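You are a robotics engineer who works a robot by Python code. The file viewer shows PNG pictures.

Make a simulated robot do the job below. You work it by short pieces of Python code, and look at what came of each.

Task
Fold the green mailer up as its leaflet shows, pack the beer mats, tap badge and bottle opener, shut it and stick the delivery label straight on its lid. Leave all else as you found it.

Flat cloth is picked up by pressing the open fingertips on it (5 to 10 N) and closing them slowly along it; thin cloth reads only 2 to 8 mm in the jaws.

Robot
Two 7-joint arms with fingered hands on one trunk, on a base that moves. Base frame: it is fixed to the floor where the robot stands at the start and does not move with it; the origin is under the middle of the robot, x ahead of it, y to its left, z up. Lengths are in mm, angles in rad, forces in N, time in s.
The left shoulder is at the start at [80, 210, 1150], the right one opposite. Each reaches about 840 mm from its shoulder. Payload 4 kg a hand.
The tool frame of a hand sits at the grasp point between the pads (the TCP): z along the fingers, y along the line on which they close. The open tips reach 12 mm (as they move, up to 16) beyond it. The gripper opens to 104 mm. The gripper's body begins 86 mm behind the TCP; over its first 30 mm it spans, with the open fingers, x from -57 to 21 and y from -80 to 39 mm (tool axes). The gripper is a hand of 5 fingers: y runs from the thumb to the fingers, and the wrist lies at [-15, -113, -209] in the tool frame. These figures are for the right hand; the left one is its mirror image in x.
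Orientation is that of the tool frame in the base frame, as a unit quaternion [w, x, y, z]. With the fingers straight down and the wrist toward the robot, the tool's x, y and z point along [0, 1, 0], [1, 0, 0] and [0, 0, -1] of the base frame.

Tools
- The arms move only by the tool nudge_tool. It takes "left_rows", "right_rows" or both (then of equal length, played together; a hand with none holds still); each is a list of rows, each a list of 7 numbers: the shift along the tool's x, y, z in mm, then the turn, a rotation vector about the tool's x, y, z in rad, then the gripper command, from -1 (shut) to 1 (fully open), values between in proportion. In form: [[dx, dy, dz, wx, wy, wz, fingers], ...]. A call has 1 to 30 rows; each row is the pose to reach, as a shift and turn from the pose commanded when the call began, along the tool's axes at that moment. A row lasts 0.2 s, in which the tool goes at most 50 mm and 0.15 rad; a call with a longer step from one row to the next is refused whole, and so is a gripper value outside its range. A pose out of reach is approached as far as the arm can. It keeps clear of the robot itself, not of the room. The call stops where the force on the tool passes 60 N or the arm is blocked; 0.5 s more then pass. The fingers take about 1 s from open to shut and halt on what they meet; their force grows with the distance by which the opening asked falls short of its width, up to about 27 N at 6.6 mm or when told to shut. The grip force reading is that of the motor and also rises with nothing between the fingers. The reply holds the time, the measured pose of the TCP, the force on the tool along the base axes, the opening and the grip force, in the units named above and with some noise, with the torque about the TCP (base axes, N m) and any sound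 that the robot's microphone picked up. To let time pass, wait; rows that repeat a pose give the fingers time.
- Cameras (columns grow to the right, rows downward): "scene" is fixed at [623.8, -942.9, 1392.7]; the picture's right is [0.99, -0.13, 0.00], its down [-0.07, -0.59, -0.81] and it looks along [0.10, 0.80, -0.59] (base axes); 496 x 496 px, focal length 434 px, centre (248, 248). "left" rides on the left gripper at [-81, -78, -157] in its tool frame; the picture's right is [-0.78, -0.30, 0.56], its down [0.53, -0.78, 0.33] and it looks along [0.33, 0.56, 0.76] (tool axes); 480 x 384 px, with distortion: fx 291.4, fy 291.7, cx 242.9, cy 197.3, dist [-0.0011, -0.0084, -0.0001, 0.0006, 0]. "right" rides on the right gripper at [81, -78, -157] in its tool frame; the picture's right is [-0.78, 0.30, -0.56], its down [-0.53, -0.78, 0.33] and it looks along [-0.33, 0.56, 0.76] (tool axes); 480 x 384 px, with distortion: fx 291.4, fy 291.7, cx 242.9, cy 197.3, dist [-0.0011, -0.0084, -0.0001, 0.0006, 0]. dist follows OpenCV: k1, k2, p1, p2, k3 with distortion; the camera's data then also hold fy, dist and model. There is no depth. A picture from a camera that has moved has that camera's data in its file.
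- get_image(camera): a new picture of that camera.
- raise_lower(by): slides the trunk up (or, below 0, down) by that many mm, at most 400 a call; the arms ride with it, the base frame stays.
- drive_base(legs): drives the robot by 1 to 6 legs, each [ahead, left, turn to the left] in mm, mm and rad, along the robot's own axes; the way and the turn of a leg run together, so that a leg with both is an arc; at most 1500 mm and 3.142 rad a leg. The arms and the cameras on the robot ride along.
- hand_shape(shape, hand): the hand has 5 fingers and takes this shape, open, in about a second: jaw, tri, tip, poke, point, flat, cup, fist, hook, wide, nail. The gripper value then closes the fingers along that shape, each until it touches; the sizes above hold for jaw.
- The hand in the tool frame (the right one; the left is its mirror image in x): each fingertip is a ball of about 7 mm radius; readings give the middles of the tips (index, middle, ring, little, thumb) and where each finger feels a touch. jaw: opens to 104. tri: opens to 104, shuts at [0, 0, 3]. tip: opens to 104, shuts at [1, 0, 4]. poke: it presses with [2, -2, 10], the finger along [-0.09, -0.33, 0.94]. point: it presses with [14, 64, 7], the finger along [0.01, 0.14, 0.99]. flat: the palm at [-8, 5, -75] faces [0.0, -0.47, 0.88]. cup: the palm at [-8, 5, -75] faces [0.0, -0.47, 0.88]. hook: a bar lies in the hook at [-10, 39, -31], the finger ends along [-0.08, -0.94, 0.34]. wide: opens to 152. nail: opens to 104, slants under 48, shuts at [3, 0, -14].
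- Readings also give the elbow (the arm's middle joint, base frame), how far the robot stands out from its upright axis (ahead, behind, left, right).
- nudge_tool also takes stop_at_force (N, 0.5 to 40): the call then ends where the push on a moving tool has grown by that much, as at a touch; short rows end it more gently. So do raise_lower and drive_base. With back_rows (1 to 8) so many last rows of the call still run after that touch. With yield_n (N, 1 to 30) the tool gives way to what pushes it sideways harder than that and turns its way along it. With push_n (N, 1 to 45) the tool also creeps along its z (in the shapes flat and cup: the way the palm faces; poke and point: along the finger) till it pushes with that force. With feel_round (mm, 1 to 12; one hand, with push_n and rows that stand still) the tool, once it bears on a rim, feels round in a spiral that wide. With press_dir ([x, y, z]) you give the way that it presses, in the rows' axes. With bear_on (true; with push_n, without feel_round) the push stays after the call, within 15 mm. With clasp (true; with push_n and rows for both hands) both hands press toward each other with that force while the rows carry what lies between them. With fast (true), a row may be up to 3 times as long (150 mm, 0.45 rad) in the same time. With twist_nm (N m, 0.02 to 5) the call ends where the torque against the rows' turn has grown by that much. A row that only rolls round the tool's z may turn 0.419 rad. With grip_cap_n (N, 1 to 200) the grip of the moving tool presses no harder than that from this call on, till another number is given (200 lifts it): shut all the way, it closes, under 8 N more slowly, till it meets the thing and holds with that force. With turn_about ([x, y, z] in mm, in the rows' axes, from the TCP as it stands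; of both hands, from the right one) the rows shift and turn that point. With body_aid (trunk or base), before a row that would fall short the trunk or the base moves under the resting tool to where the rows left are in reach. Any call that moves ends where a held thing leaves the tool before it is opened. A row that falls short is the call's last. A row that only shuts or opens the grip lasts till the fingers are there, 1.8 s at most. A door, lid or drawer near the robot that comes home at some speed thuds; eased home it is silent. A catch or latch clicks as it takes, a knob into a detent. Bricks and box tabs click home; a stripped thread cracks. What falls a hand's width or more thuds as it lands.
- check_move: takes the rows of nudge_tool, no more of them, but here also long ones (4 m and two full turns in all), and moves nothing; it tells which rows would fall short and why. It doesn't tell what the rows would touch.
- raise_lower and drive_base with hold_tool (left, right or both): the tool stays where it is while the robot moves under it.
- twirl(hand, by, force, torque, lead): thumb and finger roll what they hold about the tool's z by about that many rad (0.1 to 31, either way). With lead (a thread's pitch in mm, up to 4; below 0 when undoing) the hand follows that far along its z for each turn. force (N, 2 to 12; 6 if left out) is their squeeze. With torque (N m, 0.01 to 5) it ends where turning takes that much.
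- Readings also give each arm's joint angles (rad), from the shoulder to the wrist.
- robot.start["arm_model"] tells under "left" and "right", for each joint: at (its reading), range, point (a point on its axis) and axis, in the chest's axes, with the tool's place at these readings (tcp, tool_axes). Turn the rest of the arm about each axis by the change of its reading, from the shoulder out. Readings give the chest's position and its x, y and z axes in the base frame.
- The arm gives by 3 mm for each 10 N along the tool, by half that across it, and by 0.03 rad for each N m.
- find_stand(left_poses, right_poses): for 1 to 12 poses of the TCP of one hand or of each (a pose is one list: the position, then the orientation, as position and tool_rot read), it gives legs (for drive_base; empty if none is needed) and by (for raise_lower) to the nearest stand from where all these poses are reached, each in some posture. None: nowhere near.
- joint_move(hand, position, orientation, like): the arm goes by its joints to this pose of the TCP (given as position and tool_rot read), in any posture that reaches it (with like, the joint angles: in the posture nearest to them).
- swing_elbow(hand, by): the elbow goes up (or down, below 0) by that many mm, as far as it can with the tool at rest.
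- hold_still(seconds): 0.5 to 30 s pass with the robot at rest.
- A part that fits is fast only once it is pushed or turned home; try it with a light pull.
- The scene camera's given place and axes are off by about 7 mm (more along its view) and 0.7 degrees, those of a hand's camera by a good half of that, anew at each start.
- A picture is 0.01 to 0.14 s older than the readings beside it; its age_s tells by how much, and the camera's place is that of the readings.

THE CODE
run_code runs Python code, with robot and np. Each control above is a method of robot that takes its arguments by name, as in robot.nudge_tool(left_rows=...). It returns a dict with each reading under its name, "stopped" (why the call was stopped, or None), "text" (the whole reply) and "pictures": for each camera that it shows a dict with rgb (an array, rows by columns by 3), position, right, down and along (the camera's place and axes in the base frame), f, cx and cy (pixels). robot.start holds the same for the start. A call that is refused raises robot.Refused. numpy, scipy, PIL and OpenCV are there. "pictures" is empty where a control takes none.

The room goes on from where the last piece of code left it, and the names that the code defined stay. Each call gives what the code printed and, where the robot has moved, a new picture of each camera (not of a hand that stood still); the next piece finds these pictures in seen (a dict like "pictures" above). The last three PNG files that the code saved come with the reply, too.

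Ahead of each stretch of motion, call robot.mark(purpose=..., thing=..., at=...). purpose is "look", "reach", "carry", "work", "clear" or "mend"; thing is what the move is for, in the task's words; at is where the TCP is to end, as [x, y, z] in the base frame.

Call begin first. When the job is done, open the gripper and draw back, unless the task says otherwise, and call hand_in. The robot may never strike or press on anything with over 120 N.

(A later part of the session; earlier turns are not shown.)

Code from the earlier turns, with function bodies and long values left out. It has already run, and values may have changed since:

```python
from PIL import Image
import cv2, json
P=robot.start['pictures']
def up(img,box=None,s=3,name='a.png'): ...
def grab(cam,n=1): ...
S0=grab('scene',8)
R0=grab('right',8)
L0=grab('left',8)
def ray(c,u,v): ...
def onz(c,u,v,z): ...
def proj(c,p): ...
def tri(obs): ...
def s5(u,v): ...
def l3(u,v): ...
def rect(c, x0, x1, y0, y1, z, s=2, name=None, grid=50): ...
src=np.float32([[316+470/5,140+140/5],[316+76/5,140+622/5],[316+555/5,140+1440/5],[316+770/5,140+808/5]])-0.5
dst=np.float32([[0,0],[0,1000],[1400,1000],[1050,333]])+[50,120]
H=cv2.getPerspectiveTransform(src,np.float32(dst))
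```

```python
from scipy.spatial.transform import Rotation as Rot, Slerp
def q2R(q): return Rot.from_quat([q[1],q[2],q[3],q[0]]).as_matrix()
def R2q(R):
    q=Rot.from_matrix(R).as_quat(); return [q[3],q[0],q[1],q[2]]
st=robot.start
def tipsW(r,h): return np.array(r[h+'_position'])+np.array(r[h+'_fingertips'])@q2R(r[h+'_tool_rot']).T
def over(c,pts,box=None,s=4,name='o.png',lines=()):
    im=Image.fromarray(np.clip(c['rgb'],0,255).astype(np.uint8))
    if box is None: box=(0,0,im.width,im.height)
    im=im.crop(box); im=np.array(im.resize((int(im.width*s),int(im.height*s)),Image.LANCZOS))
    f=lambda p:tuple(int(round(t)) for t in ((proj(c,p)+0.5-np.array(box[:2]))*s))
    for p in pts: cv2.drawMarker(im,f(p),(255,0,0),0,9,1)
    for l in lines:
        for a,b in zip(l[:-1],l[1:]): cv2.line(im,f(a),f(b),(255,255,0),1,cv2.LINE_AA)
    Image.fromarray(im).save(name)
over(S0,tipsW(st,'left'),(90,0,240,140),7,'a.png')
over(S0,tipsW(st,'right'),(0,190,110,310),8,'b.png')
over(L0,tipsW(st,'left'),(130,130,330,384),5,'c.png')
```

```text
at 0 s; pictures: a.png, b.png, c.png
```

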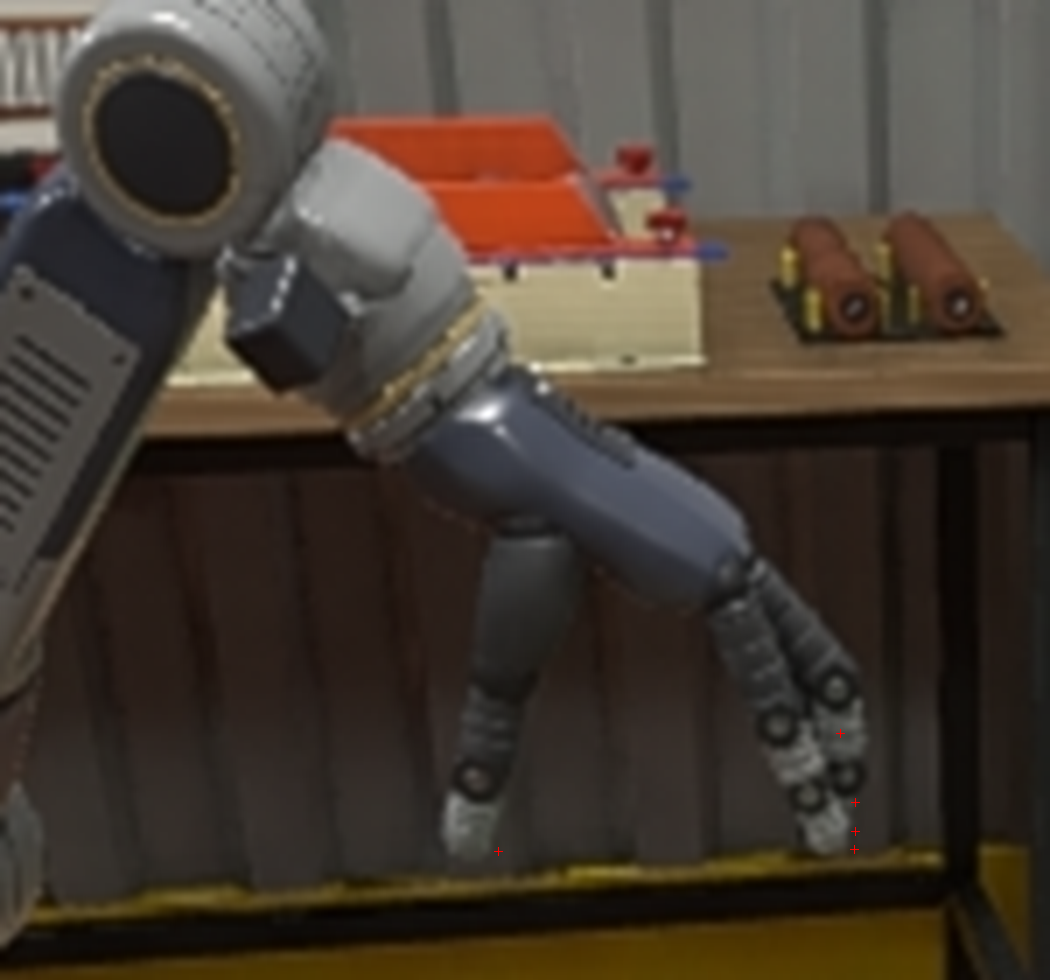

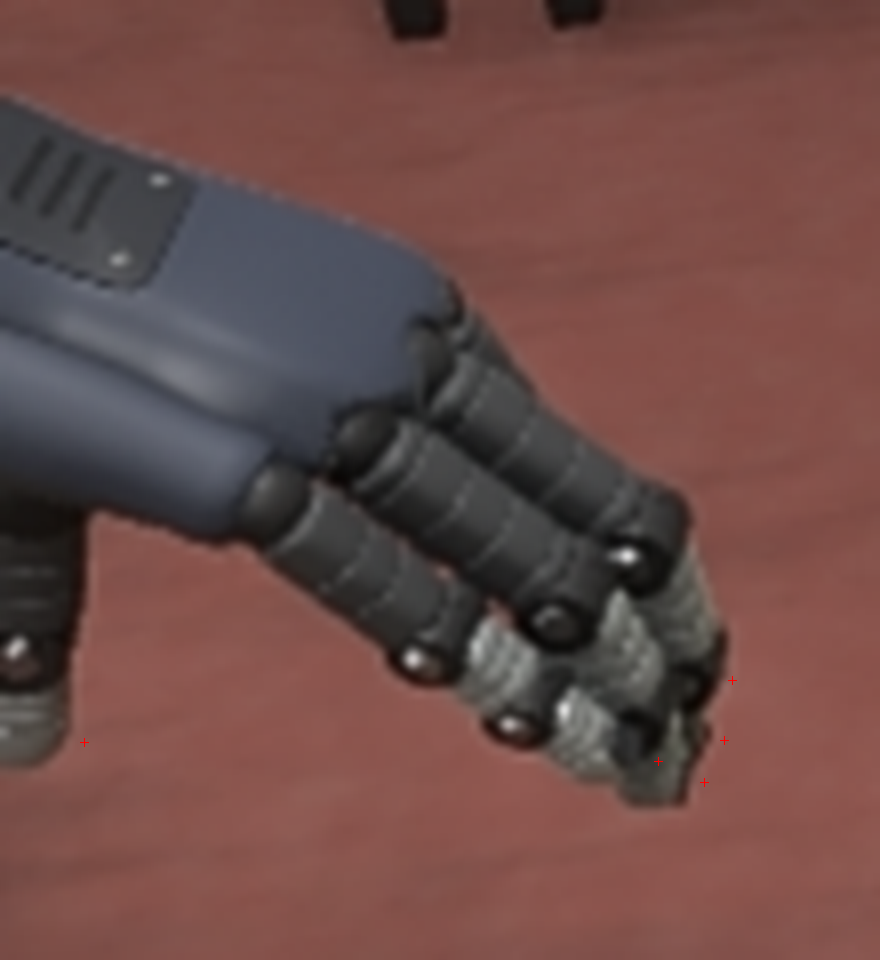

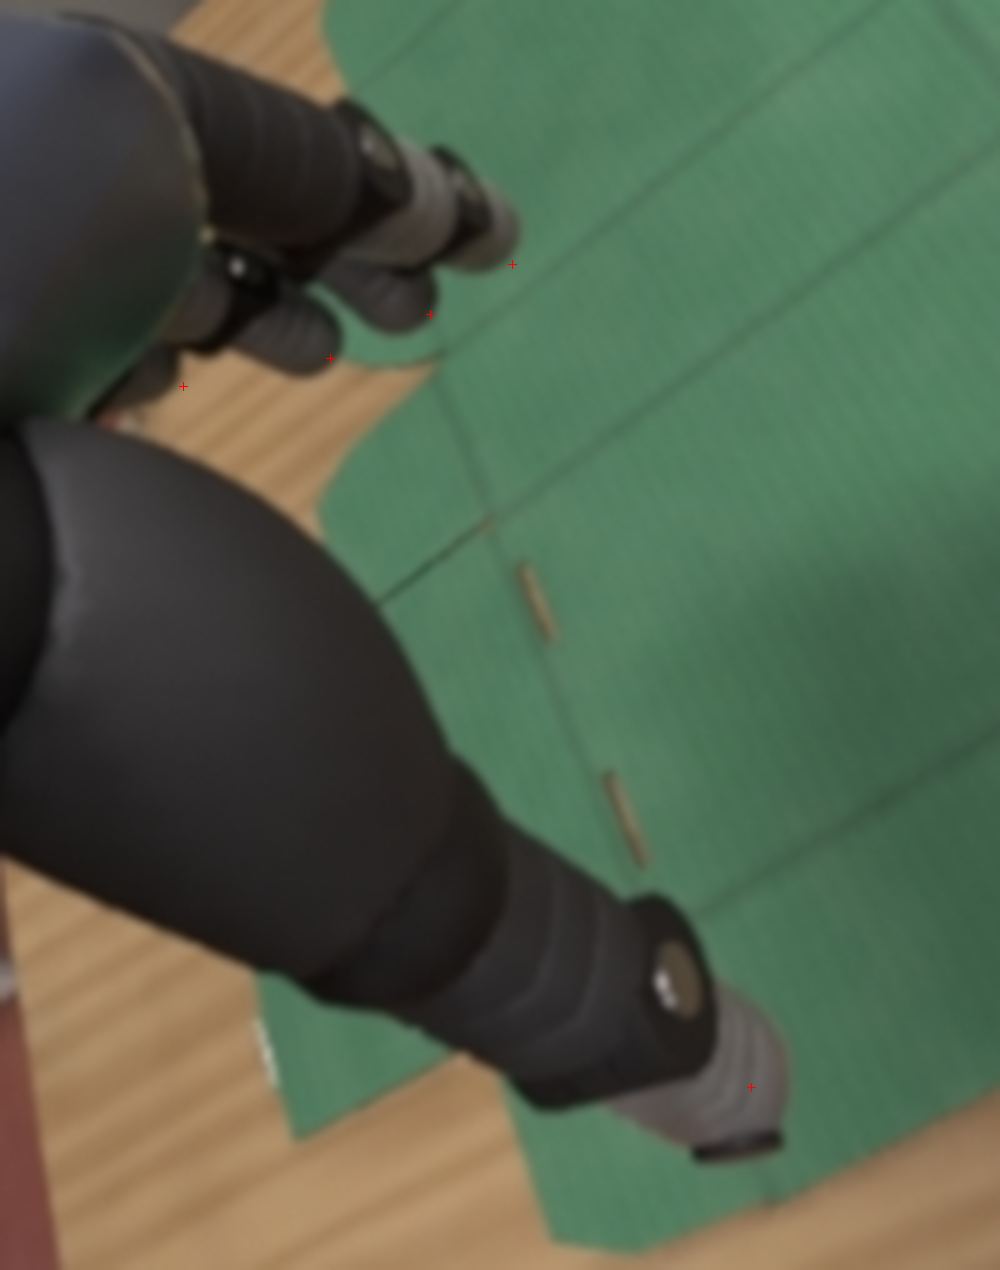

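```python
from scipy.optimize import least_squares
AM=robot.start['arm_model']
def fk(h,q):
    m=AM[h]; R=np.eye(3); t=np.zeros(3); pts=[]
    for i in range(7):
        p=np.array(m['point'][i]); a=np.array(m['axis'][i]); a=a/np.linalg.norm(a)
        pts.append(R@p+t)
        Ri=Rot.from_rotvec(a*(q[i]-m['at'][i])).as_matrix()
        t=R@(p-Ri@p)+t; R=R@Ri
    return R@np.array(m['tcp'])+t, R@np.array(m['tool_axes']).T, pts
Rd=np.array([[0,1,0],[1,0,0],[0,0,-1.]])
def Rz(d): return Rot.from_euler('z',d,degrees=True).as_matrix()
def Rx(d): return Rot.from_euler('x',d,degrees=True).as_matrix()
def Ry(d): return Rot.from_euler('y',d,degrees=True).as_matrix()
def ori(yaw,pitch=0,roll=0):
    # pitch>0: fingers point forward; roll>0: fingers point to the left
    return Rz(yaw)@Ry(-pitch)@Rx(roll)@Rd
def ik(h,p,R,q0=None):
    m=AM[h]; lo,hi=np.array(m['range']).T; mid=(lo+hi)/2; hw=(hi-lo)/2
    if q0 is None: q0=np.array([0.2,0.8,0,1.5,0,-1.5,0])
    def f(q):
        pp,RR,_=fk(h,q); return np.r_[pp-p,300*Rot.from_matrix(RR@R.T).as_rotvec(),1.0*((q-mid)/hw)**3]
    s=least_squares(f,np.clip(q0,lo+1e-3,hi-1e-3),bounds=(lo,hi),max_nfev=60)
    return s.x,np.linalg.norm(s.fun[:6]),np.min(np.minimum(s.x-lo,hi-s.x)),fk(h,s.x)[2][3]
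keys={'hold':('right',(0,-60,13),ori(50)),'front':('left',(-140,60,15),ori(-20,25)),'frontup':('left',(-20,60,70),ori(-20,10)),
'lid':('left',(225,160,15),ori(-70,25)),'lidup':('left',(60,60,170),ori(-70,25)),'side':('left',(-60,170,15),ori(-10,25)),'lock':('left',(0,60,20),ori(-80,0)),
'mats':('left',(250,305,15),ori(0,10)),'badge':('right',(15,-505,15),ori(0,0)),'label':('right',(-30,-355,95),ori(0,60)),'tuck':('left',(100,30,300),ori(-40,60))}
for D,dz in [(500,0),(470,0),(470,80),(470,140),(440,100)]:
    print(D,dz)
    for k,(h,p,R) in keys.items():
        q,e,mg,el=ik(h,np.array(p)+[D,0,793-1150-dz],R)
        print('   ',k,round(e,1),round(mg,2),np.round(q,2),np.round(el+[0,0,1150+dz]))
```

```text
500 0
    hold 0.0 0.6 [ 0.33  0.48 -0.64  1.6   0.6  -1.4  -0.46] [ 192. -261.  878.]
    front 0.0 0.37 [-0.42 -0.53 -0.1   2.19 -0.29 -0.61  0.27] [-75. 281. 900.]
    frontup 0.0 0.6 [ 0.32  0.31 -0.73  1.96  0.12 -1.38  0.15] [148. 248. 860.]
    lid 35.1 0.0 [ 0.2   1.24  1.12  0.03  0.02 -1.25 -1.81] [ 356.  249. 1045.]
    lidup 0.0 0.6 [ 0.42  0.84 -0.54  1.39  1.32 -1.4  -0.83] [267. 306. 937.]
    side 0.0 0.48 [-0.02 -0.32  0.04  2.09  0.28 -0.71 -0.3 ] [-36. 212. 871.]
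    lock 0.0 0.55 [ 0.44  0.74 -0.87  1.37  1.08 -1.46 -0.9 ] [245. 307. 920.]
    mats 0.0 0.59 [ 0.26  0.97 -0.17  0.63  0.3  -0.79 -0.23] [306. 275. 966.]
    badge 0.0 0.56 [ 0.6   0.68  0.28  1.22  0.3  -1.45 -0.83] [ 225. -303.  906.]
    label 0.0 0.76 [ 0.71 -0.19  0.08  1.81  1.71 -0.79 -1.62] [  21. -158.  859.]
    tuck 0.0 0.82 [ 0.12  0.56 -0.22  1.75  0.97 -0.77 -0.58] [219. 232. 886.]
470 0
    hold 0.0 0.6 [ 0.47  0.43 -0.8   1.72  0.6  -1.41 -0.4 ] [ 171. -273.  872.]
    front 0.0 0.33 [-0.46 -0.64 -0.14  2.23 -0.47 -0.56  0.44] [-96. 301. 922.]
    frontup 0.0 0.5 [ 0.12  0.18 -0.51  2.06  0.04 -1.4   0.08] [113. 225. 852.]
    lid 13.0 0.0 [ 0.22  1.22  0.62  0.03  0.52 -1.3  -1.81] [ 349.  260. 1033.]
    lidup 0.0 0.55 [ 0.43  0.75 -0.52  1.53  1.28 -1.45 -0.78] [248. 301. 920.]
    side 0.0 0.41 [ 0.02 -0.45  0.02  2.16  0.31 -0.66 -0.34] [-70. 207. 888.]
    lock 0.0 0.5 [ 0.5   0.66 -0.89  1.51  1.03 -1.5  -0.86] [222. 307. 905.]
    mats 0.0 0.82 [ 0.27  0.85 -0.12  0.85  0.26 -0.89 -0.23] [281. 270. 937.]
    badge 0.0 0.52 [ 0.72  0.61  0.15  1.32  0.39 -1.49 -0.8 ] [ 196. -309.  894.]
    label 0.0 0.71 [ 0.76 -0.26  0.12  1.86  1.74 -0.87 -1.63] [   9. -141.  866.]
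    tuck 0.0 0.7 [ 0.15  0.49 -0.25  1.87  0.92 -0.79 -0.52] [200. 234. 876.]
470 80
    hold 0.0 0.79 [ 0.44  0.28 -0.74  1.56  0.54 -1.22 -0.59] [ 133. -250.  938.]
    front 0.0 0.51 [-0.31 -0.65 -0.18  1.96 -0.55 -0.28  0.48] [-108.  274. 1002.]
    frontup 0.0 0.65 [-0.19 -0.01 -0.15  1.92  0.   -1.09 -0.  ] [ 56. 218. 930.]
    lid 37.5 0.0 [ 0.21  1.11  1.3   0.03 -0.12 -1.2  -1.94] [ 342.  247. 1092.]
    lidup 0.0 0.61 [ 0.4   0.58 -0.46  1.45  1.21 -1.4  -1.  ] [212. 278. 970.]
    side 0.0 0.67 [ 0.03 -0.47  0.01  1.9   0.5  -0.41 -0.57] [-75. 206. 971.]
    lock 0.0 0.61 [ 0.42  0.49 -0.76  1.36  0.9  -1.4  -1.07] [189. 276. 959.]
    mats 0.0 0.59 [ 0.25  0.82 -0.08  0.62  0.3  -0.65 -0.33] [ 277.  263. 1012.]
    badge 0.0 0.73 [ 0.71  0.53  0.16  1.17  0.42 -1.27 -0.91] [ 181. -294.  962.]
    label 0.0 0.9 [ 0.9  -0.25  0.01  1.58  1.89 -0.97 -1.95] [  20. -136.  944.]
    tuck 0.0 0.78 [ 0.16  0.3  -0.25  1.78  1.16 -0.66 -0.89] [146. 227. 938.]
470 140
    hold 0.0 0.94 [ 0.26  0.2  -0.5   1.4   0.52 -1.07 -0.74] [ 118. -230.  993.]
    front 0.0 0.55 [-0.18 -0.6  -0.21  1.74 -0.75 -0.09  0.65] [-105.  249. 1054.]
    frontup 0.0 0.8 [-0.21 -0.07 -0.13  1.77  0.   -0.88 -0.02] [ 37. 222. 992.]
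    lid 60.7 0.0 [ 0.2   1.03  1.52  0.03 -0.3  -1.12 -2.04] [ 333.  242. 1135.]
    lidup 0.0 0.69 [ 0.41  0.5  -0.48  1.35  1.21 -1.32 -1.16] [ 192.  271. 1019.]
    side 0.0 0.72 [-0.07 -0.44  0.07  1.68  0.75 -0.23 -0.79] [ -67.  221. 1026.]
    lock 0.0 0.74 [ 0.39  0.44 -0.75  1.2   0.89 -1.27 -1.2 ] [ 179.  268. 1013.]
    mats 0.0 0.27 [ 0.23  0.89 -0.06  0.31  0.43 -0.41 -0.5 ] [ 291.  262. 1085.]
    badge 0.0 0.88 [ 0.63  0.52  0.33  0.99  0.39 -1.12 -1.06] [ 189. -281. 1021.]
    label 0.0 0.85 [ 0.96 -0.2  -0.03  1.34  1.99 -1.05 -2.15] [  32. -146. 1000.]
    tuck 0.0 0.9 [-0.1   0.2   0.05  1.67  1.37 -0.66 -1.24] [117. 206. 992.]
440 100
    hold 0.0 0.81 [ 0.49  0.14 -0.74  1.61  0.48 -1.19 -0.66] [  95. -233.  951.]
    front 0.0 0.41 [-0.2  -0.74 -0.24  1.92 -0.8  -0.14  0.66] [-135.  258. 1042.]
    frontup 0.0 0.61 [-0.15 -0.14 -0.22  1.95 -0.04 -1.    0.01] [ 18. 224. 955.]
    lid 24.1 0.0 [ 0.22  1.06  1.24  0.03 -0.05 -1.22 -1.99] [ 334.  249. 1099.]
    lidup 0.0 0.6 [ 0.46  0.46 -0.5   1.55  1.18 -1.4  -1.02] [179. 272. 974.]
    side 0.0 0.58 [ 0.02 -0.57  0.02  1.88  0.68 -0.3  -0.75] [-101.  208. 1008.]
    lock 0.0 0.62 [ 0.5   0.37 -0.81  1.43  0.84 -1.39 -1.1 ] [156. 270. 966.]
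    mats 0.0 0.73 [ 0.28  0.7  -0.12  0.77  0.31 -0.66 -0.32] [ 247.  262. 1007.]
    badge 0.0 0.71 [ 0.62  0.46  0.37  1.21  0.38 -1.29 -1.03] [ 177. -272.  974.]
    label 0.0 0.86 [ 0.92 -0.29  0.08  1.54  1.92 -1.08 -2.  ] [  15. -124.  969.]
    tuck 0.0 0.71 [ 0.17  0.17 -0.26  1.86  1.2  -0.66 -0.98] [107. 221. 951.]
at 0 s; pictures: none, as the robot has not moved
```

```python
print(onz(S0,100,405,60),onz(S0,100,360,250))
robot.mark(purpose='reach',thing='green mailer',at=[832,150,1038])
r=robot.drive_base(legs=[[234,36,0.079]])
print(r['text'])
S1=grab('scene',4);L1=grab('left',6);R1=grab('right',6)
up(L1['rgb'],None,3,'l.png');up(R1['rgb'],None,3,'r.png')
```

```text
[225.19592342  10.77284209  60.        ] [257.19838809  47.2841093  250.        ]
t: 2.5
left_position: [833.0, 149.0, 1039.1]
left_tool_rot: [-0.001, 0.678, 0.735, 0.0]
left_force: [-0.2, 0.8, -0.1]
left_torque: [0.02, 0.0, -0.02]
left_finger_gap: 103.8
left_grasp_force: 0.1
left_shape: jaw
left_fingertips: [[-5.5, 57.9, 3.9], [10.9, 59.4, 3.9], [28.5, 60.7, -0.1], [42.7, 57.1, -19.1], [0.6, -58.9, 1.9]]
left_joint angles: [-0.283, 1.122, -0.063, 1.351, -0.145, -1.854, 0.243]
left_elbow: [551.4, 208.4, 1000.6]
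right_position: [655.1, -328.3, 968.4]
right_tool_rot: [-0.001, 0.678, 0.735, 0.0]
right_force: [-0.3, -0.2, -0.3]
right_torque: [0.02, -0.02, 0.03]
right_finger_gap: 103.4
right_grasp_force: 0.0
right_shape: jaw
right_fingertips: [[5.7, 58.0, 2.8], [-10.9, 58.9, 4.0], [-27.9, 59.0, -0.4], [-42.3, 57.2, -18.3], [0.4, -59.1, 1.8]]
right_joint angles: [1.126, 0.702, -0.358, 2.011, 0.756, -2.014, -0.222]
right_elbow: [413.1, -314.4, 909.0]
trunk travel left (down, up): [-525.0, 315.0]
robot x, y, heading: [231.0, 47.7, 0.081]
stands out: [682.0, 270.0, 289.0, 469.0]
chest position: [235.6, 43.9, 1150.0]
chest axes: [[0.9968, 0.0797, -0.0024], [-0.0797, 0.9968, 0.0012], [0.0025, -0.001, 1.0]]
at 3 s; pictures: scene, right, left, l.png, r.png
```

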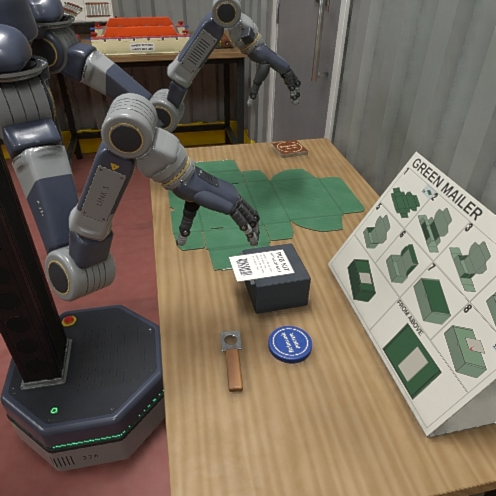

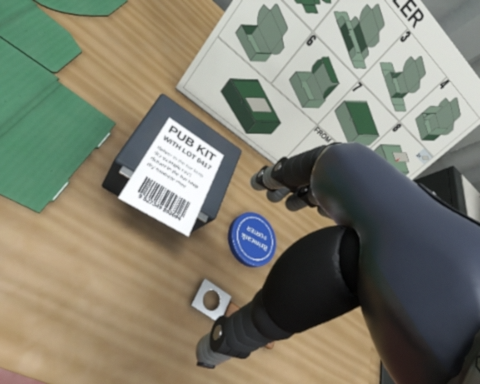

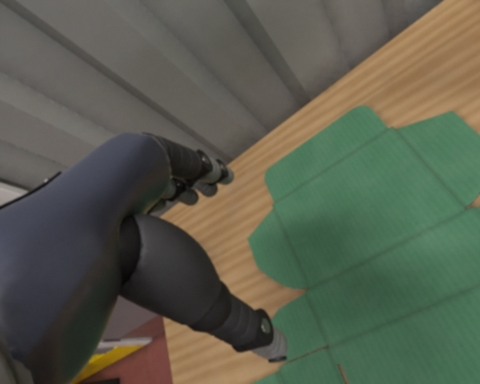

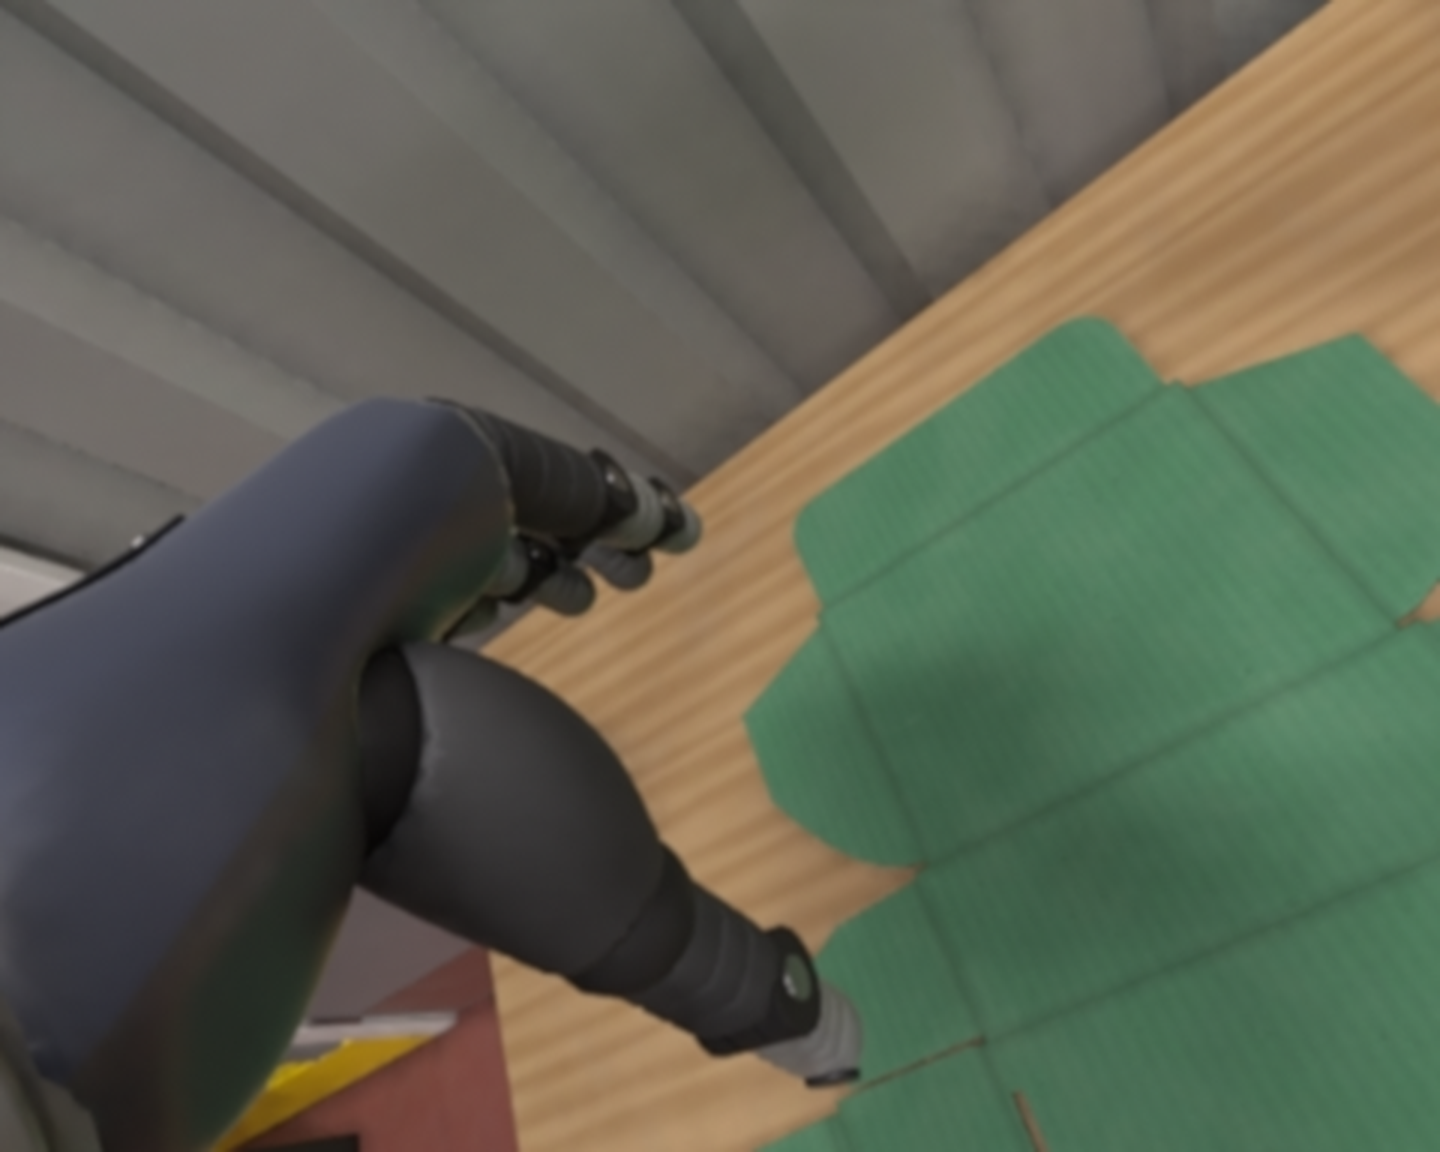

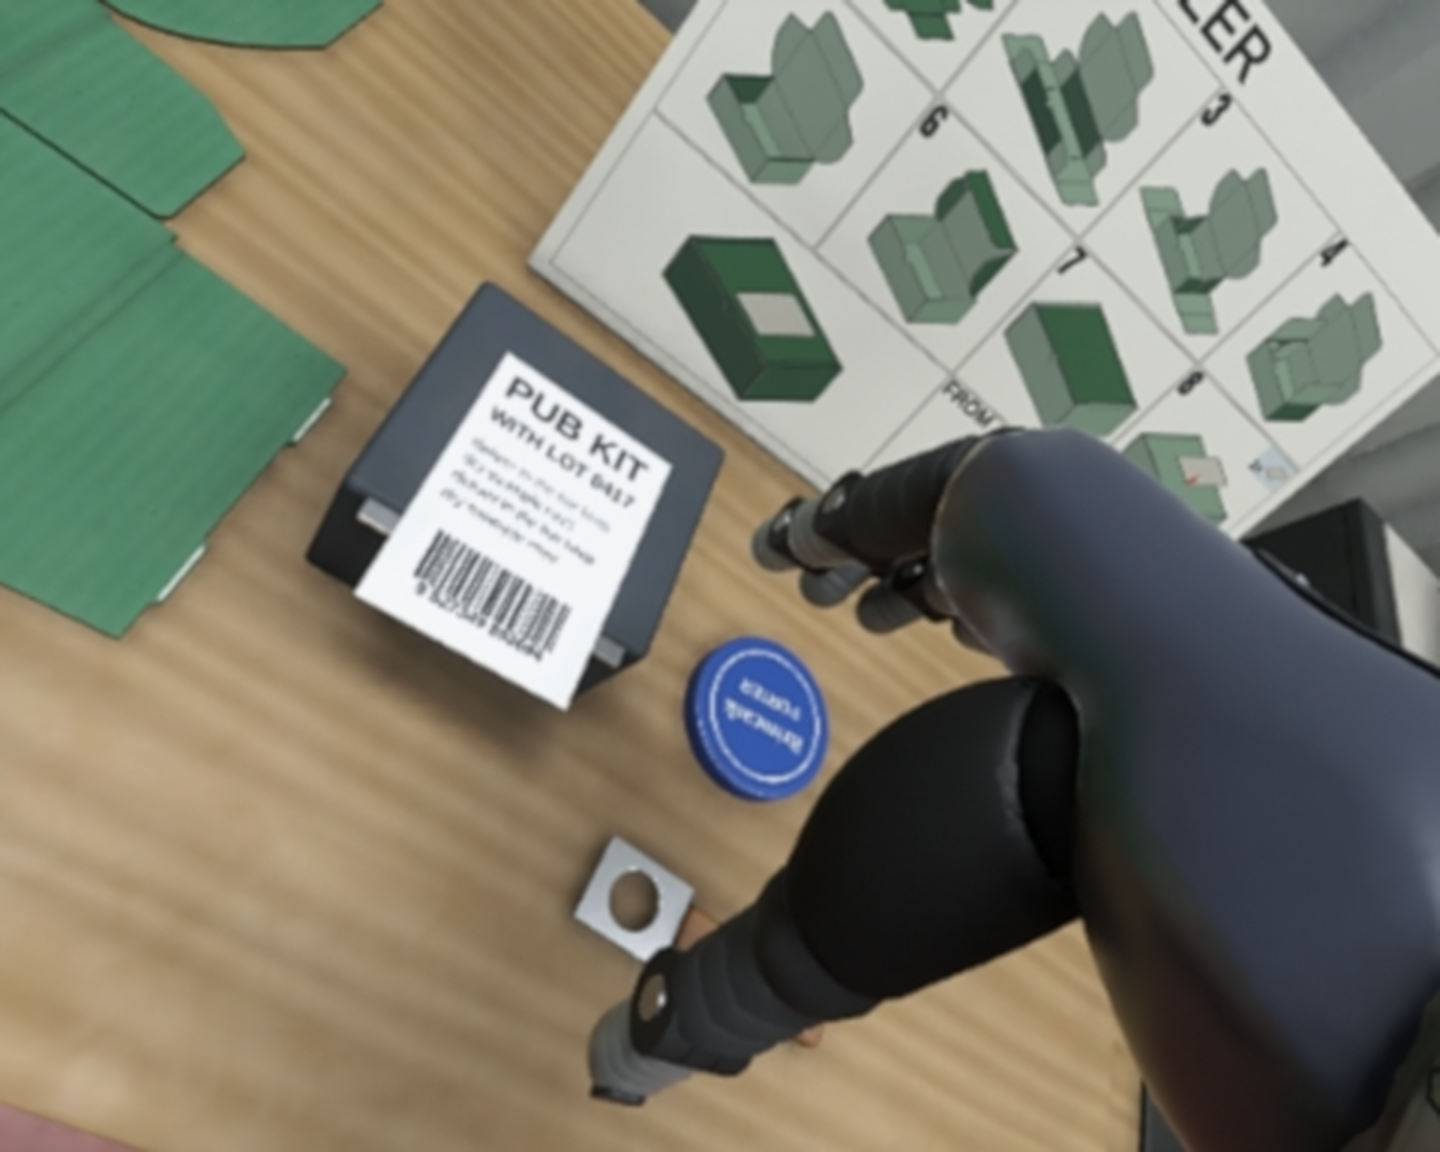

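```python
def s3(c,u,v): return (c,u/3-0.5,v/3-0.5)
def cr(c,x0,y0,s): return lambda u,v:(c,x0+u/s-0.5,y0+v/s-0.5)
for c,n in [(S0,'scene'),(S1,'scene'),(L0,'left'),(L1,'left'),(R0,'right'),(R1,'right')]: c['cam']=n
sS=cr(S0,140,120,5); l0=cr(L0,0,0,3); l1=cr(L1,0,0,3); r1=cr(R1,0,0,3); r0=cr(R0,120,0,5); sL=cr(S0,316,140,5)
OBS={'lidTR':[sS(1012,468),l0(822,254),l1(1178,383)],'wingR':[sS(1013,546),l0(921,201),l1(1358,333)],
'hingeR':[sS(757,503),l0(935,375),l1(1400,627)],'hingeL':[sS(657,307),l0(653,606),l1(920,868)],'BL':[sS(525,313),l0(686,704),l1(985,1041)],
'lidTL':[sS(892,288),l1(822,615)],'wingL':[sS(812,244),l1(744,717)],'earBRf':[sS(652,602),l0(1124,364),r1(165,217)],'earBRc':[sS(763,590),l0(1068,305),r1(245,156)],
'innRb':[l0(1304,252),r1(346,371)],'innRf':[sS(372,753),r1(118,637)],'BR':[sS(615,522),l0(1013,455)],'FR':[sS(312,560),l0(1213,690)],
'slotFR':[sS(386,540),l0(1147,632)],'slotBR':[sS(542,525),l0(1045,508)],'slotFL':[sS(329,329),l0(766,880)],'slotBL':[sS(466,318),l0(712,751)],
'notch':[sS(160,447),l0(1076,985)],'innLf':[sS(255,215),l0(568,1074)],
'_leafBL':[sS(942,720),l0(1197,95),r1(529,262)],'_labNL':[sS(445,686),r1(355,594),r0(238,67)],'_labNR':[sS(487,806),r1(567,710),r0(484,251)],'_labFR':[sS(773,762),r1(672,464),r0(574,46)],'_labFL':[sS(715,647),r1(507,352)],
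'_dispBFR':[sS(582,966),r0(452,385)],'_dispTBL':[sS(760,620),l0(1315,68),r1(487,283)],'_dispTBR':[sS(853,792),r1(724,453),r0(636,58)],'_dispBFL':[r1(307,555),r0(134,153)],'_opNL':[sS(404,1059),r0(489,598),r1(574,912)],'_opFL':[sS(498,1055),r0(530,538),r1(615,838)],'_leafBR':[sL(556,1480),r0(1095,530)]}
tl=tipsW(st,'left'); tr_=tipsW(st,'right'); a7=cr(S0,90,0,7); b8=cr(S0,0,190,8)
KN=[(tl[4],a7(468,835),1.0),(tl[0],a7(828,830),1.0),(tr_[4],b8(25,722),1.0),(tr_[2],b8(655,770),1.5)]
CAL={'scene':np.zeros(6),'left':np.zeros(6),'right':np.zeros(6)}
def cc(c,cal=None):
    cal=CAL if cal is None else cal
    x=cal[c['cam']]; M=np.array([c['right'],c['down'],c['along']],float).T
    M2=M@Rot.from_rotvec(x[3:]).as_matrix(); d=dict(c); d['position']=np.array(c['position'])+M@x[:3]
    d['right'],d['down'],d['along']=M2.T; return d
ZPRI=[None]
def BA():
    names=list(OBS); p0=np.array([tri(OBS[n])[0] for n in names])
    def un(x): return {'scene':x[0:6],'left':x[6:12],'right':x[12:18]},x[18],x[19:].reshape(-1,3)
    sg=np.r_[5,5,8,[.009]*3,2.5,2.5,4,[.005]*3,2.5,2.5,4,[.005]*3]
    def f(x):
        cal,z,P=un(x); res=list(x[:18]/sg); cache={}
        def g(c):
            if id(c) not in cache: cache[id(c)]=cc(c,cal)
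            return cache[id(c)]
        for n,p in zip(names,P):
            for c,u,v in OBS[n]: res+=list((proj(g(c),p)-[u,v])/0.6)
            if n[0]!='_': res.append((p[2]-z)/0.5)
        for p,(c,u,v),s in KN: res+=list((proj(g(c),p)-[u,v])/s)
        if ZPRI[0]: res.append((z-ZPRI[0])/0.5)
        return np.array(res)
    s=least_squares(f,np.r_[np.zeros(18),793,p0.ravel()],loss='soft_l1',x_scale=np.r_[sg,1,np.ones(p0.size)])
    cal,z,P=un(s.x); CAL.update(cal); print('cost',s.cost,'n',len(s.fun),'z',z); 
    for k in cal: print(k,np.round(cal[k][:3],1),np.round(np.degrees(cal[k][3:]),2))
    return dict(zip(names,P))
PT=BA()
for n,p in PT.items(): print(n,np.round(p,1),np.round(tri([(cc(c),u,v) for c,u,v in OBS[n]])[0][2],1),[np.round(proj(cc(c),p)-[u,v],1).tolist() for c,u,v in OBS[n]])
```

```text
cost 23.70313170294677 n 199 z 783.448953685013
scene [ 3.4 -5.2  0.4] [-0.42  0.48 -0.67]
left [3.3 1.7 1.5] [-0.33  0.17  0.25]
right [ 0.6  1.7 -0.3] [-0.05 -0.12 -0.23]
lidTR [1008.9    2.1  783.6] 785.6 [[0.7, 0.7], [-0.2, -0.3], [0.1, 0.8]]
wingR [986.6 -66.5 783.5] 783.6 [[0.0, 0.0], [0.2, -0.1], [-0.1, 0.1]]
hingeR [864.5 -12.3 783.3] 782.8 [[-0.5, -0.2], [-1.3, 1.2], [0.4, -1.3]]
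hingeL [847.5 208.4 783.4] 780.6 [[-0.9, -0.6], [0.1, -0.2], [-0.0, -0.2]]
BL [771.3 207.1 783.4] 782.5 [[0.3, -0.4], [0.3, 0.1], [-0.0, 0.1]]
lidTL [994.2 212.7 783.5] 783.8 [[-0.6, 0.3], [-0.1, -0.3]]
wingL [960.3 277.8 783.4] 783.2 [[-0.3, 0.0], [-0.0, -0.2]]
earBRf [799.1 -93.8 783.4] 783.2 [[1.0, -0.4], [0.1, -0.6], [-0.6, 0.2]]
earBRc [850.6 -91.3 783.4] 782.7 [[-0.7, 0.1], [-0.1, -0.2], [0.1, -0.1]]
innRb [ 793.9 -181.6  783.5] 784.1 [[-0.1, 0.1], [0.1, 0.1]]
innRf [ 654.  -192.1  783.3] 780.0 [[-0.1, -1.0], [0.1, 0.1]]
BR [789.6 -25.1 783.5] 784.6 [[0.2, 0.3], [0.0, 0.2]]
FR [635.8 -37.8 783.4] 781.2 [[0.7, -1.0], [0.2, 0.1]]
slotFR [671.8 -29.3 783.5] 784.4 [[0.1, 0.3], [-0.0, 0.1]]
slotBR [752.6 -23.4 783.5] 784.4 [[0.4, 0.1], [0.1, 0.2]]
slotFL [654.9 194.3 783.5] 785.7 [[0.5, 0.3], [0.0, 0.2]]
slotBL [735.4 200.8 783.5] 784.8 [[0.3, 0.1], [0.0, 0.2]]
notch [555.8  72.  783.5] 784.3 [[-0.6, 0.3], [-0.1, -0.1]]
innLf [612.5 352.4 783.4] 783.4 [[-0.3, 0.1], [-0.1, -0.1]]
_leafBL [ 911.4 -203.9  786.6] 786.7 [[0.3, -0.0], [0.4, 0.2], [-0.0, -0.3]]
_labNL [ 683.5 -244.1  855.8] 855.8 [[0.2, 0.0], [-0.2, 0.1], [0.3, -0.0]]
_labNR [ 692.  -320.5  856.5] 856.5 [[-0.1, -0.0], [0.1, -0.1], [-0.0, 0.1]]
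_labFR [ 805.9 -306.7  857.1] 857.0 [[0.2, -0.2], [-0.1, 0.1], [0.1, 0.0]]
_labFL [ 797.  -230.8  856.6] 856.7 [[-0.0, 0.0], [0.0, -0.0]]
_dispBFR [ 728.2 -335.7  782.7] 782.7 [[-0.0, 0.0], [0.0, -0.0]]
_dispTBL [ 820.8 -208.5  853.1] 852.8 [[-0.2, -0.2], [-0.1, 0.1], [0.2, 0.1]]
_dispTBR [ 833.3 -324.3  853.9] 853.9 [[-0.0, -0.1], [0.1, -0.1], [-0.1, 0.2]]
_dispBFL [ 716.4 -219.1  782.7] 782.8 [[0.1, 0.1], [-0.2, -0.1]]
_opNL [ 654.7 -380.9  787.1] 787.1 [[0.0, 0.1], [0.1, -0.2], [-0.1, 0.1]]
_opFL [ 688.8 -383.   786.8] 786.8 [[-0.5, 0.3], [-0.1, -0.2], [0.1, -0.2]]
_leafBR [ 947.3 -621.6  785.3] 785.3 [[0.1, -0.1], [-0.0, 0.2]]
at 3 s; pictures: none, as the robot has not moved
```

```python
from scipy.interpolate import PchipInterpolator
ZT=782.0
BOX={'c':np.array([703.5,84.7,ZT]),'a':4.6}
def W(u,v,w): return BOX['c']+Rz(BOX['a'])@np.array([u,v,w],float)
def B(p): return (np.asarray(p,float)-BOX['c'])@Rz(BOX['a'])
def O(yaw,pitch=0,roll=0): return ori(yaw+BOX['a'],pitch,roll)
LAST=r
CMD={h:[np.array(r[h+'_position']),q2R(r[h+'_tool_rot']),1.0] for h in('left','right')}
def sync(h,r=None):
    r=r or LAST; CMD[h][0]=np.array(r[h+'_position'],float); CMD[h][1]=q2R(r[h+'_tool_rot'])
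def gap2g(gap): return float(np.clip(gap/52-1,-1,1))
def plan(h,wps,step=40,astep=0.12,ease=True):
    P=[CMD[h][0]];Rs=[CMD[h][1]];G=[CMD[h][2]];T=[0.]
    for w in wps:
        p=P[-1] if w[0] is None else np.array(w[0],float); R=Rs[-1] if len(w)<2 or w[1] is None else w[1]; g=G[-1] if len(w)<3 or w[2] is None else w[2]
        s=w[3] if len(w)>3 else step
        T.append(T[-1]+max(np.linalg.norm(p-P[-1])/s,Rot.from_matrix(R@Rs[-1].T).magnitude()/astep,abs(g-G[-1])/0.4,0.3))
        P.append(p);Rs.append(R);G.append(g)
    T=np.array(T); fp=PchipInterpolator(T,np.array(P)); fr=Slerp(T,Rot.from_matrix(np.array(Rs)))
    def f(s):
        t=np.clip(s,0,1)*T[-1]; return fp(t),fr(t).as_matrix(),float(np.interp(t,T,G))
    return f,T[-1]
def torows(h,poses):
    p0,R0,_=CMD[h]
    return [[*map(float,R0.T@(p-p0)),*map(float,Rot.from_matrix(R0.T@R).as_rotvec()),float(np.clip(g,-1,1))] for p,R,g in poses]
def okstep(h,poses):
    p0,R0,_=CMD[h]
    for p,R,g in poses:
        if np.linalg.norm(p-p0)>49 or Rot.from_matrix(R@R0.T).magnitude()>0.147: return False
        p0,R0=p,R
    return True
def mk(left=None,right=None,step=40,astep=0.12,ease=True):
    pl={h:plan(h,w,step,astep) for h,w in(('left',left),('right',right)) if w}
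    n=int(np.ceil(max(T for f,T in pl.values())))
    while True:
        if ease and n>=4:
            v=np.r_[0.5,np.ones(n-1),0.5]; s=np.cumsum(v)/v.sum()
        else: s=np.arange(1,n+1)/n
        out={h:[f(x) for x in s] for h,(f,T) in pl.items()}
        if all(okstep(h,o) for h,o in out.items()): return out
        n+=1
def show(r=None,hs=('left','right')):
    r=r or LAST
    print('t',r['t'],'stopped',r['stopped'],{k:v for k,v in r.items() if 'sound' in k or 'touch' in k or 'heard' in k})
    for h in hs:
        print(' ',h,'box',np.round(B(r[h+'_position']),1),'err',np.round(np.array(r[h+'_position'])-CMD[h][0],1),round(Rot.from_matrix(q2R(r[h+'_tool_rot'])@CMD[h][1].T).magnitude(),3),'F',np.round(np.array(r[h+'_force'])@Rz(BOX['a']),1),'gap',r[h+'_finger_gap'],'gf',r[h+'_grasp_force'],'elb',np.round(r[h+'_elbow']))
        print('     tips',np.round(B(tipsW(r,h)),1).tolist())
    ex=[l for l in r['text'].split('\n') if not any(l.startswith(k) for k in('t:','left_position','right_position','left_tool_rot','right_tool_rot','left_force:','right_force:','left_torque','right_torque','left_finger_gap','right_finger_gap','left_grasp','right_grasp','left_shape','right_shape','left_fingertips','right_fingertips','left_joint','right_joint','left_elbow','right_elbow','trunk travel','robot x','stands out','chest '))]
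    if ex: print('  ',' | '.join(ex))
def run(out,quiet=False,**kw):
    global LAST
    n=len(next(iter(out.values()))); k=int(np.ceil(n/30)); m=int(np.ceil(n/k))
    for i in range(0,n,m):
        r=robot.nudge_tool(**{h+'_rows':torows(h,o[i:i+m]) for h,o in out.items()},**kw); LAST=r
        for h,o in out.items():
            CMD[h]=[x for x in o[i:i+m][-1]]
            if r['stopped'] or 'push_n' in kw or 'yield_n' in kw or np.linalg.norm(np.array(r[h+'_position'])-CMD[h][0])>8: 
                if not quiet: print('resync',h,np.round(np.array(r[h+'_position'])-CMD[h][0],1))
                sync(h,r)
        if r['stopped']: break
    if not quiet: show(r)
    return r
def go(left=None,right=None,step=40,astep=0.12,ease=True,**kw): return run(mk(left,right,step,astep,ease),**kw)
def chk(left=None,right=None,step=40):
    out=mk(left,right,step); n=len(next(iter(out.values()))); idx=np.unique(np.linspace(0,n-1,min(n,30)).round().astype(int))
    r=robot.check_move(**{h+'_rows':torows(h,[o[i] for i in idx]) for h,o in out.items()}); print(n,'rows:',r['text'])
def snap(cam,n=3):
    c=grab(cam,n); c['cam']=cam; return c
robot.mark(purpose='reach',thing='green mailer front wall',at=W(-150,60,40).tolist())
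r=robot.hand_shape(shape='nail',hand='left'); LAST=r; show(); print(r['left_fingertips'])
```

```text
t 3.5 stopped None {}
  left box [134.4  53.7 256.9] err [ 0.2  0.  -0.2] 0.0 F [ 0.1  1.  -0.1] gap 98.0 gf 0.1 elb [ 551.  208. 1001.]
     tips [[192.3, 53.4, 254.6], [131.1, 63.0, 302.2], [128.0, 78.1, 310.0], [125.2, 91.2, 311.8], [75.5, 54.3, 255.1]]
  right box [ -81.3 -407.8  186.3] err [ 0.1  0.  -0.1] 0.0 F [-0.7  0.8 -0.3] gap 103.4 gf 0.0 elb [ 411. -317.  908.]
     tips [[-23.3, -402.1, 183.4], [-22.4, -418.7, 182.2], [-22.3, -435.7, 186.6], [-24.0, -450.1, 204.5], [-140.4, -407.4, 184.6]]
[[-0.3, 57.9, 2.2], [9.4, -3.4, -45.3], [24.5, -6.5, -53.1], [37.6, -9.3, -54.8], [0.6, -58.9, 1.9]]
at 3 s; pictures: scene, left
```

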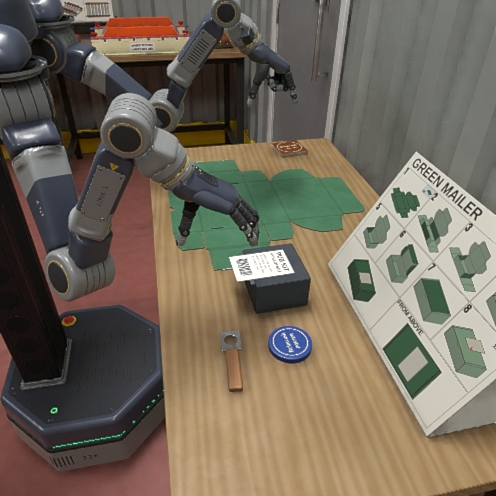

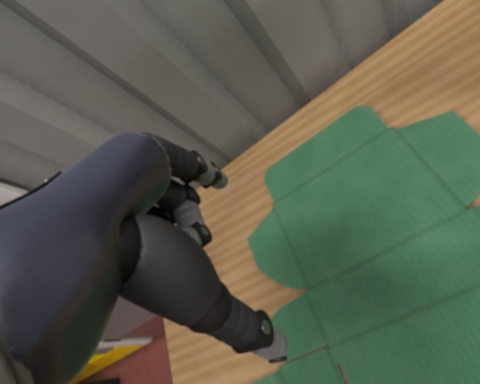

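```python
Rw=[(W(-40,-230,150),O(40),gap2g(60)),(W(-10,-62,26),O(80),gap2g(36))]
Lw=[(W(-40,90,170),O(-15,8),gap2g(50)),(W(-152,70,40),O(-30,15),gap2g(22))]
chk(Lw,Rw)
```

```text
13 rows: every row is in reach
left fingertips at the last pose, as now bent (base frame): [[596.0, 120.0, 835.0], [534.0, 159.0, 867.0], [536.0, 176.0, 874.0], [538.0, 188.0, 880.0], [493.0, 169.0, 805.0]]
right fingertips at the last pose, as now bent (base frame): [[697.0, 81.0, 805.0], [714.0, 80.0, 804.0], [731.0, 79.0, 808.0], [746.0, 75.0, 827.0], [692.0, -36.0, 807.0]]
at 6 s; pictures: scene
```

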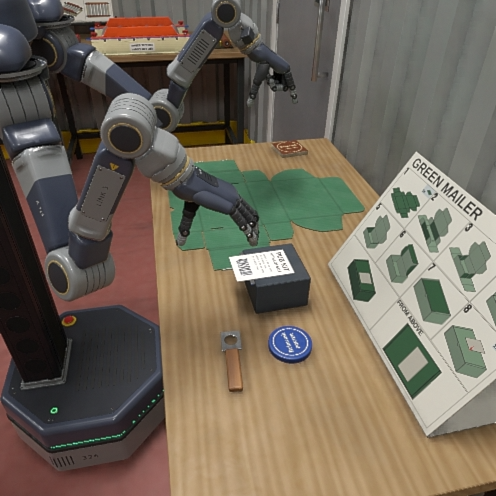

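```python
robot.mark(purpose='reach',thing='green mailer base and front wall',at=W(-10,-62,12).tolist())
go(Lw,Rw)
L2=snap('left',4);R2=snap('right',4)
def still(h,n=2,g=None): return {h:[(CMD[h][0],CMD[h][1],CMD[h][2] if g is None else g)]*n}
robot.mark(purpose='work',thing='hold the mailer base down',at=W(-10,-62,12).tolist())
r=run(still('right',6),push_n=9,bear_on=True)
print(r['left_fingertips'],r['right_fingertips'])
up(L2['rgb'],None,3,'l.png');up(R2['rgb'],None,3,'r.png')
```

```text
t 9.2 stopped None {}
  left box [-152.5   70.6   39.6] err [-0.6  0.5 -0.4] 0.006 F [-0.4 -0.1 -0.4] gap 23.1 gf 0.0 elb [123. 296. 907.]
     tips [[-140.5, 62.1, 58.0], [-161.7, 86.5, 84.2], [-158.1, 102.9, 90.3], [-155.4, 113.6, 96.3], [-173.1, 80.3, 49.0]]
  right box [-11.4 -63.6  27. ] err [-1.3 -1.7  1. ] 0.004 F [-0.2  0.  -0.3] gap 36.1 gf 0.1 elb [ 483. -271.  919.]
     tips [[-13.2, -38.1, 22.7], [3.3, -41.4, 23.7], [19.6, -41.9, 26.7], [35.3, -43.1, 38.9], [-16.1, -89.1, 23.4]]
   left joints allow a turn about the tool's z of: [1.396, -0.873] | right joints allow a turn about the tool's z of: [2.269, -2.443]
resync right [ -0.8   0.1 -12.5]
t 10.5 stopped None {'right_touch': [[10.3, 26.3, 11.9], None, None, None, [2.8, -28.7, 11.5]]}
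  left box [-152.9   70.6   39.9] err [-1.   0.5 -0.1] 0.006 F [-1.1  0.5 -0.7] gap 22.9 gf 0.0 elb [123. 294. 910.]
     tips [[-140.9, 62.2, 58.3], [-162.1, 86.5, 84.5], [-158.5, 103.0, 90.6], [-155.8, 113.7, 96.6], [-173.5, 80.4, 49.3]]
  right box [-10.8 -61.8  13.5] err [0. 0. 0.] 0.0 F [ 0.3  0.4 10. ] gap 36.0 gf 0.1 elb [ 477. -272.  914.]
     tips [[-12.7, -36.3, 9.5], [3.9, -39.6, 10.4], [20.1, -40.1, 13.5], [35.9, -41.3, 25.7], [-15.4, -87.3, 9.6]]
   left_mean force: [-0.08, 0.12, -0.1] | right_mean force: [0.18, 0.23, 1.42] | right_still pressing with: 9 | right_touch: [[10.3, 26.3, 11.9], -, -, -, [2.8, -28.7, 11.5]] | right joints allow a turn about the tool's z of: [2.269, -2.443]
[[-1.4, 18.9, -14.0], [9.0, -3.9, -47.2], [25.0, -7.2, -54.5], [35.6, -8.5, -61.1], [-1.8, -19.5, -14.9]] [[6.2, 24.8, 4.2], [-10.7, 24.4, 3.2], [-26.8, 26.7, 0.2], [-42.5, 28.2, -12.0], [0.2, -25.9, 3.7]]
at 11 s; pictures: scene, right, left, l.png, r.png
```

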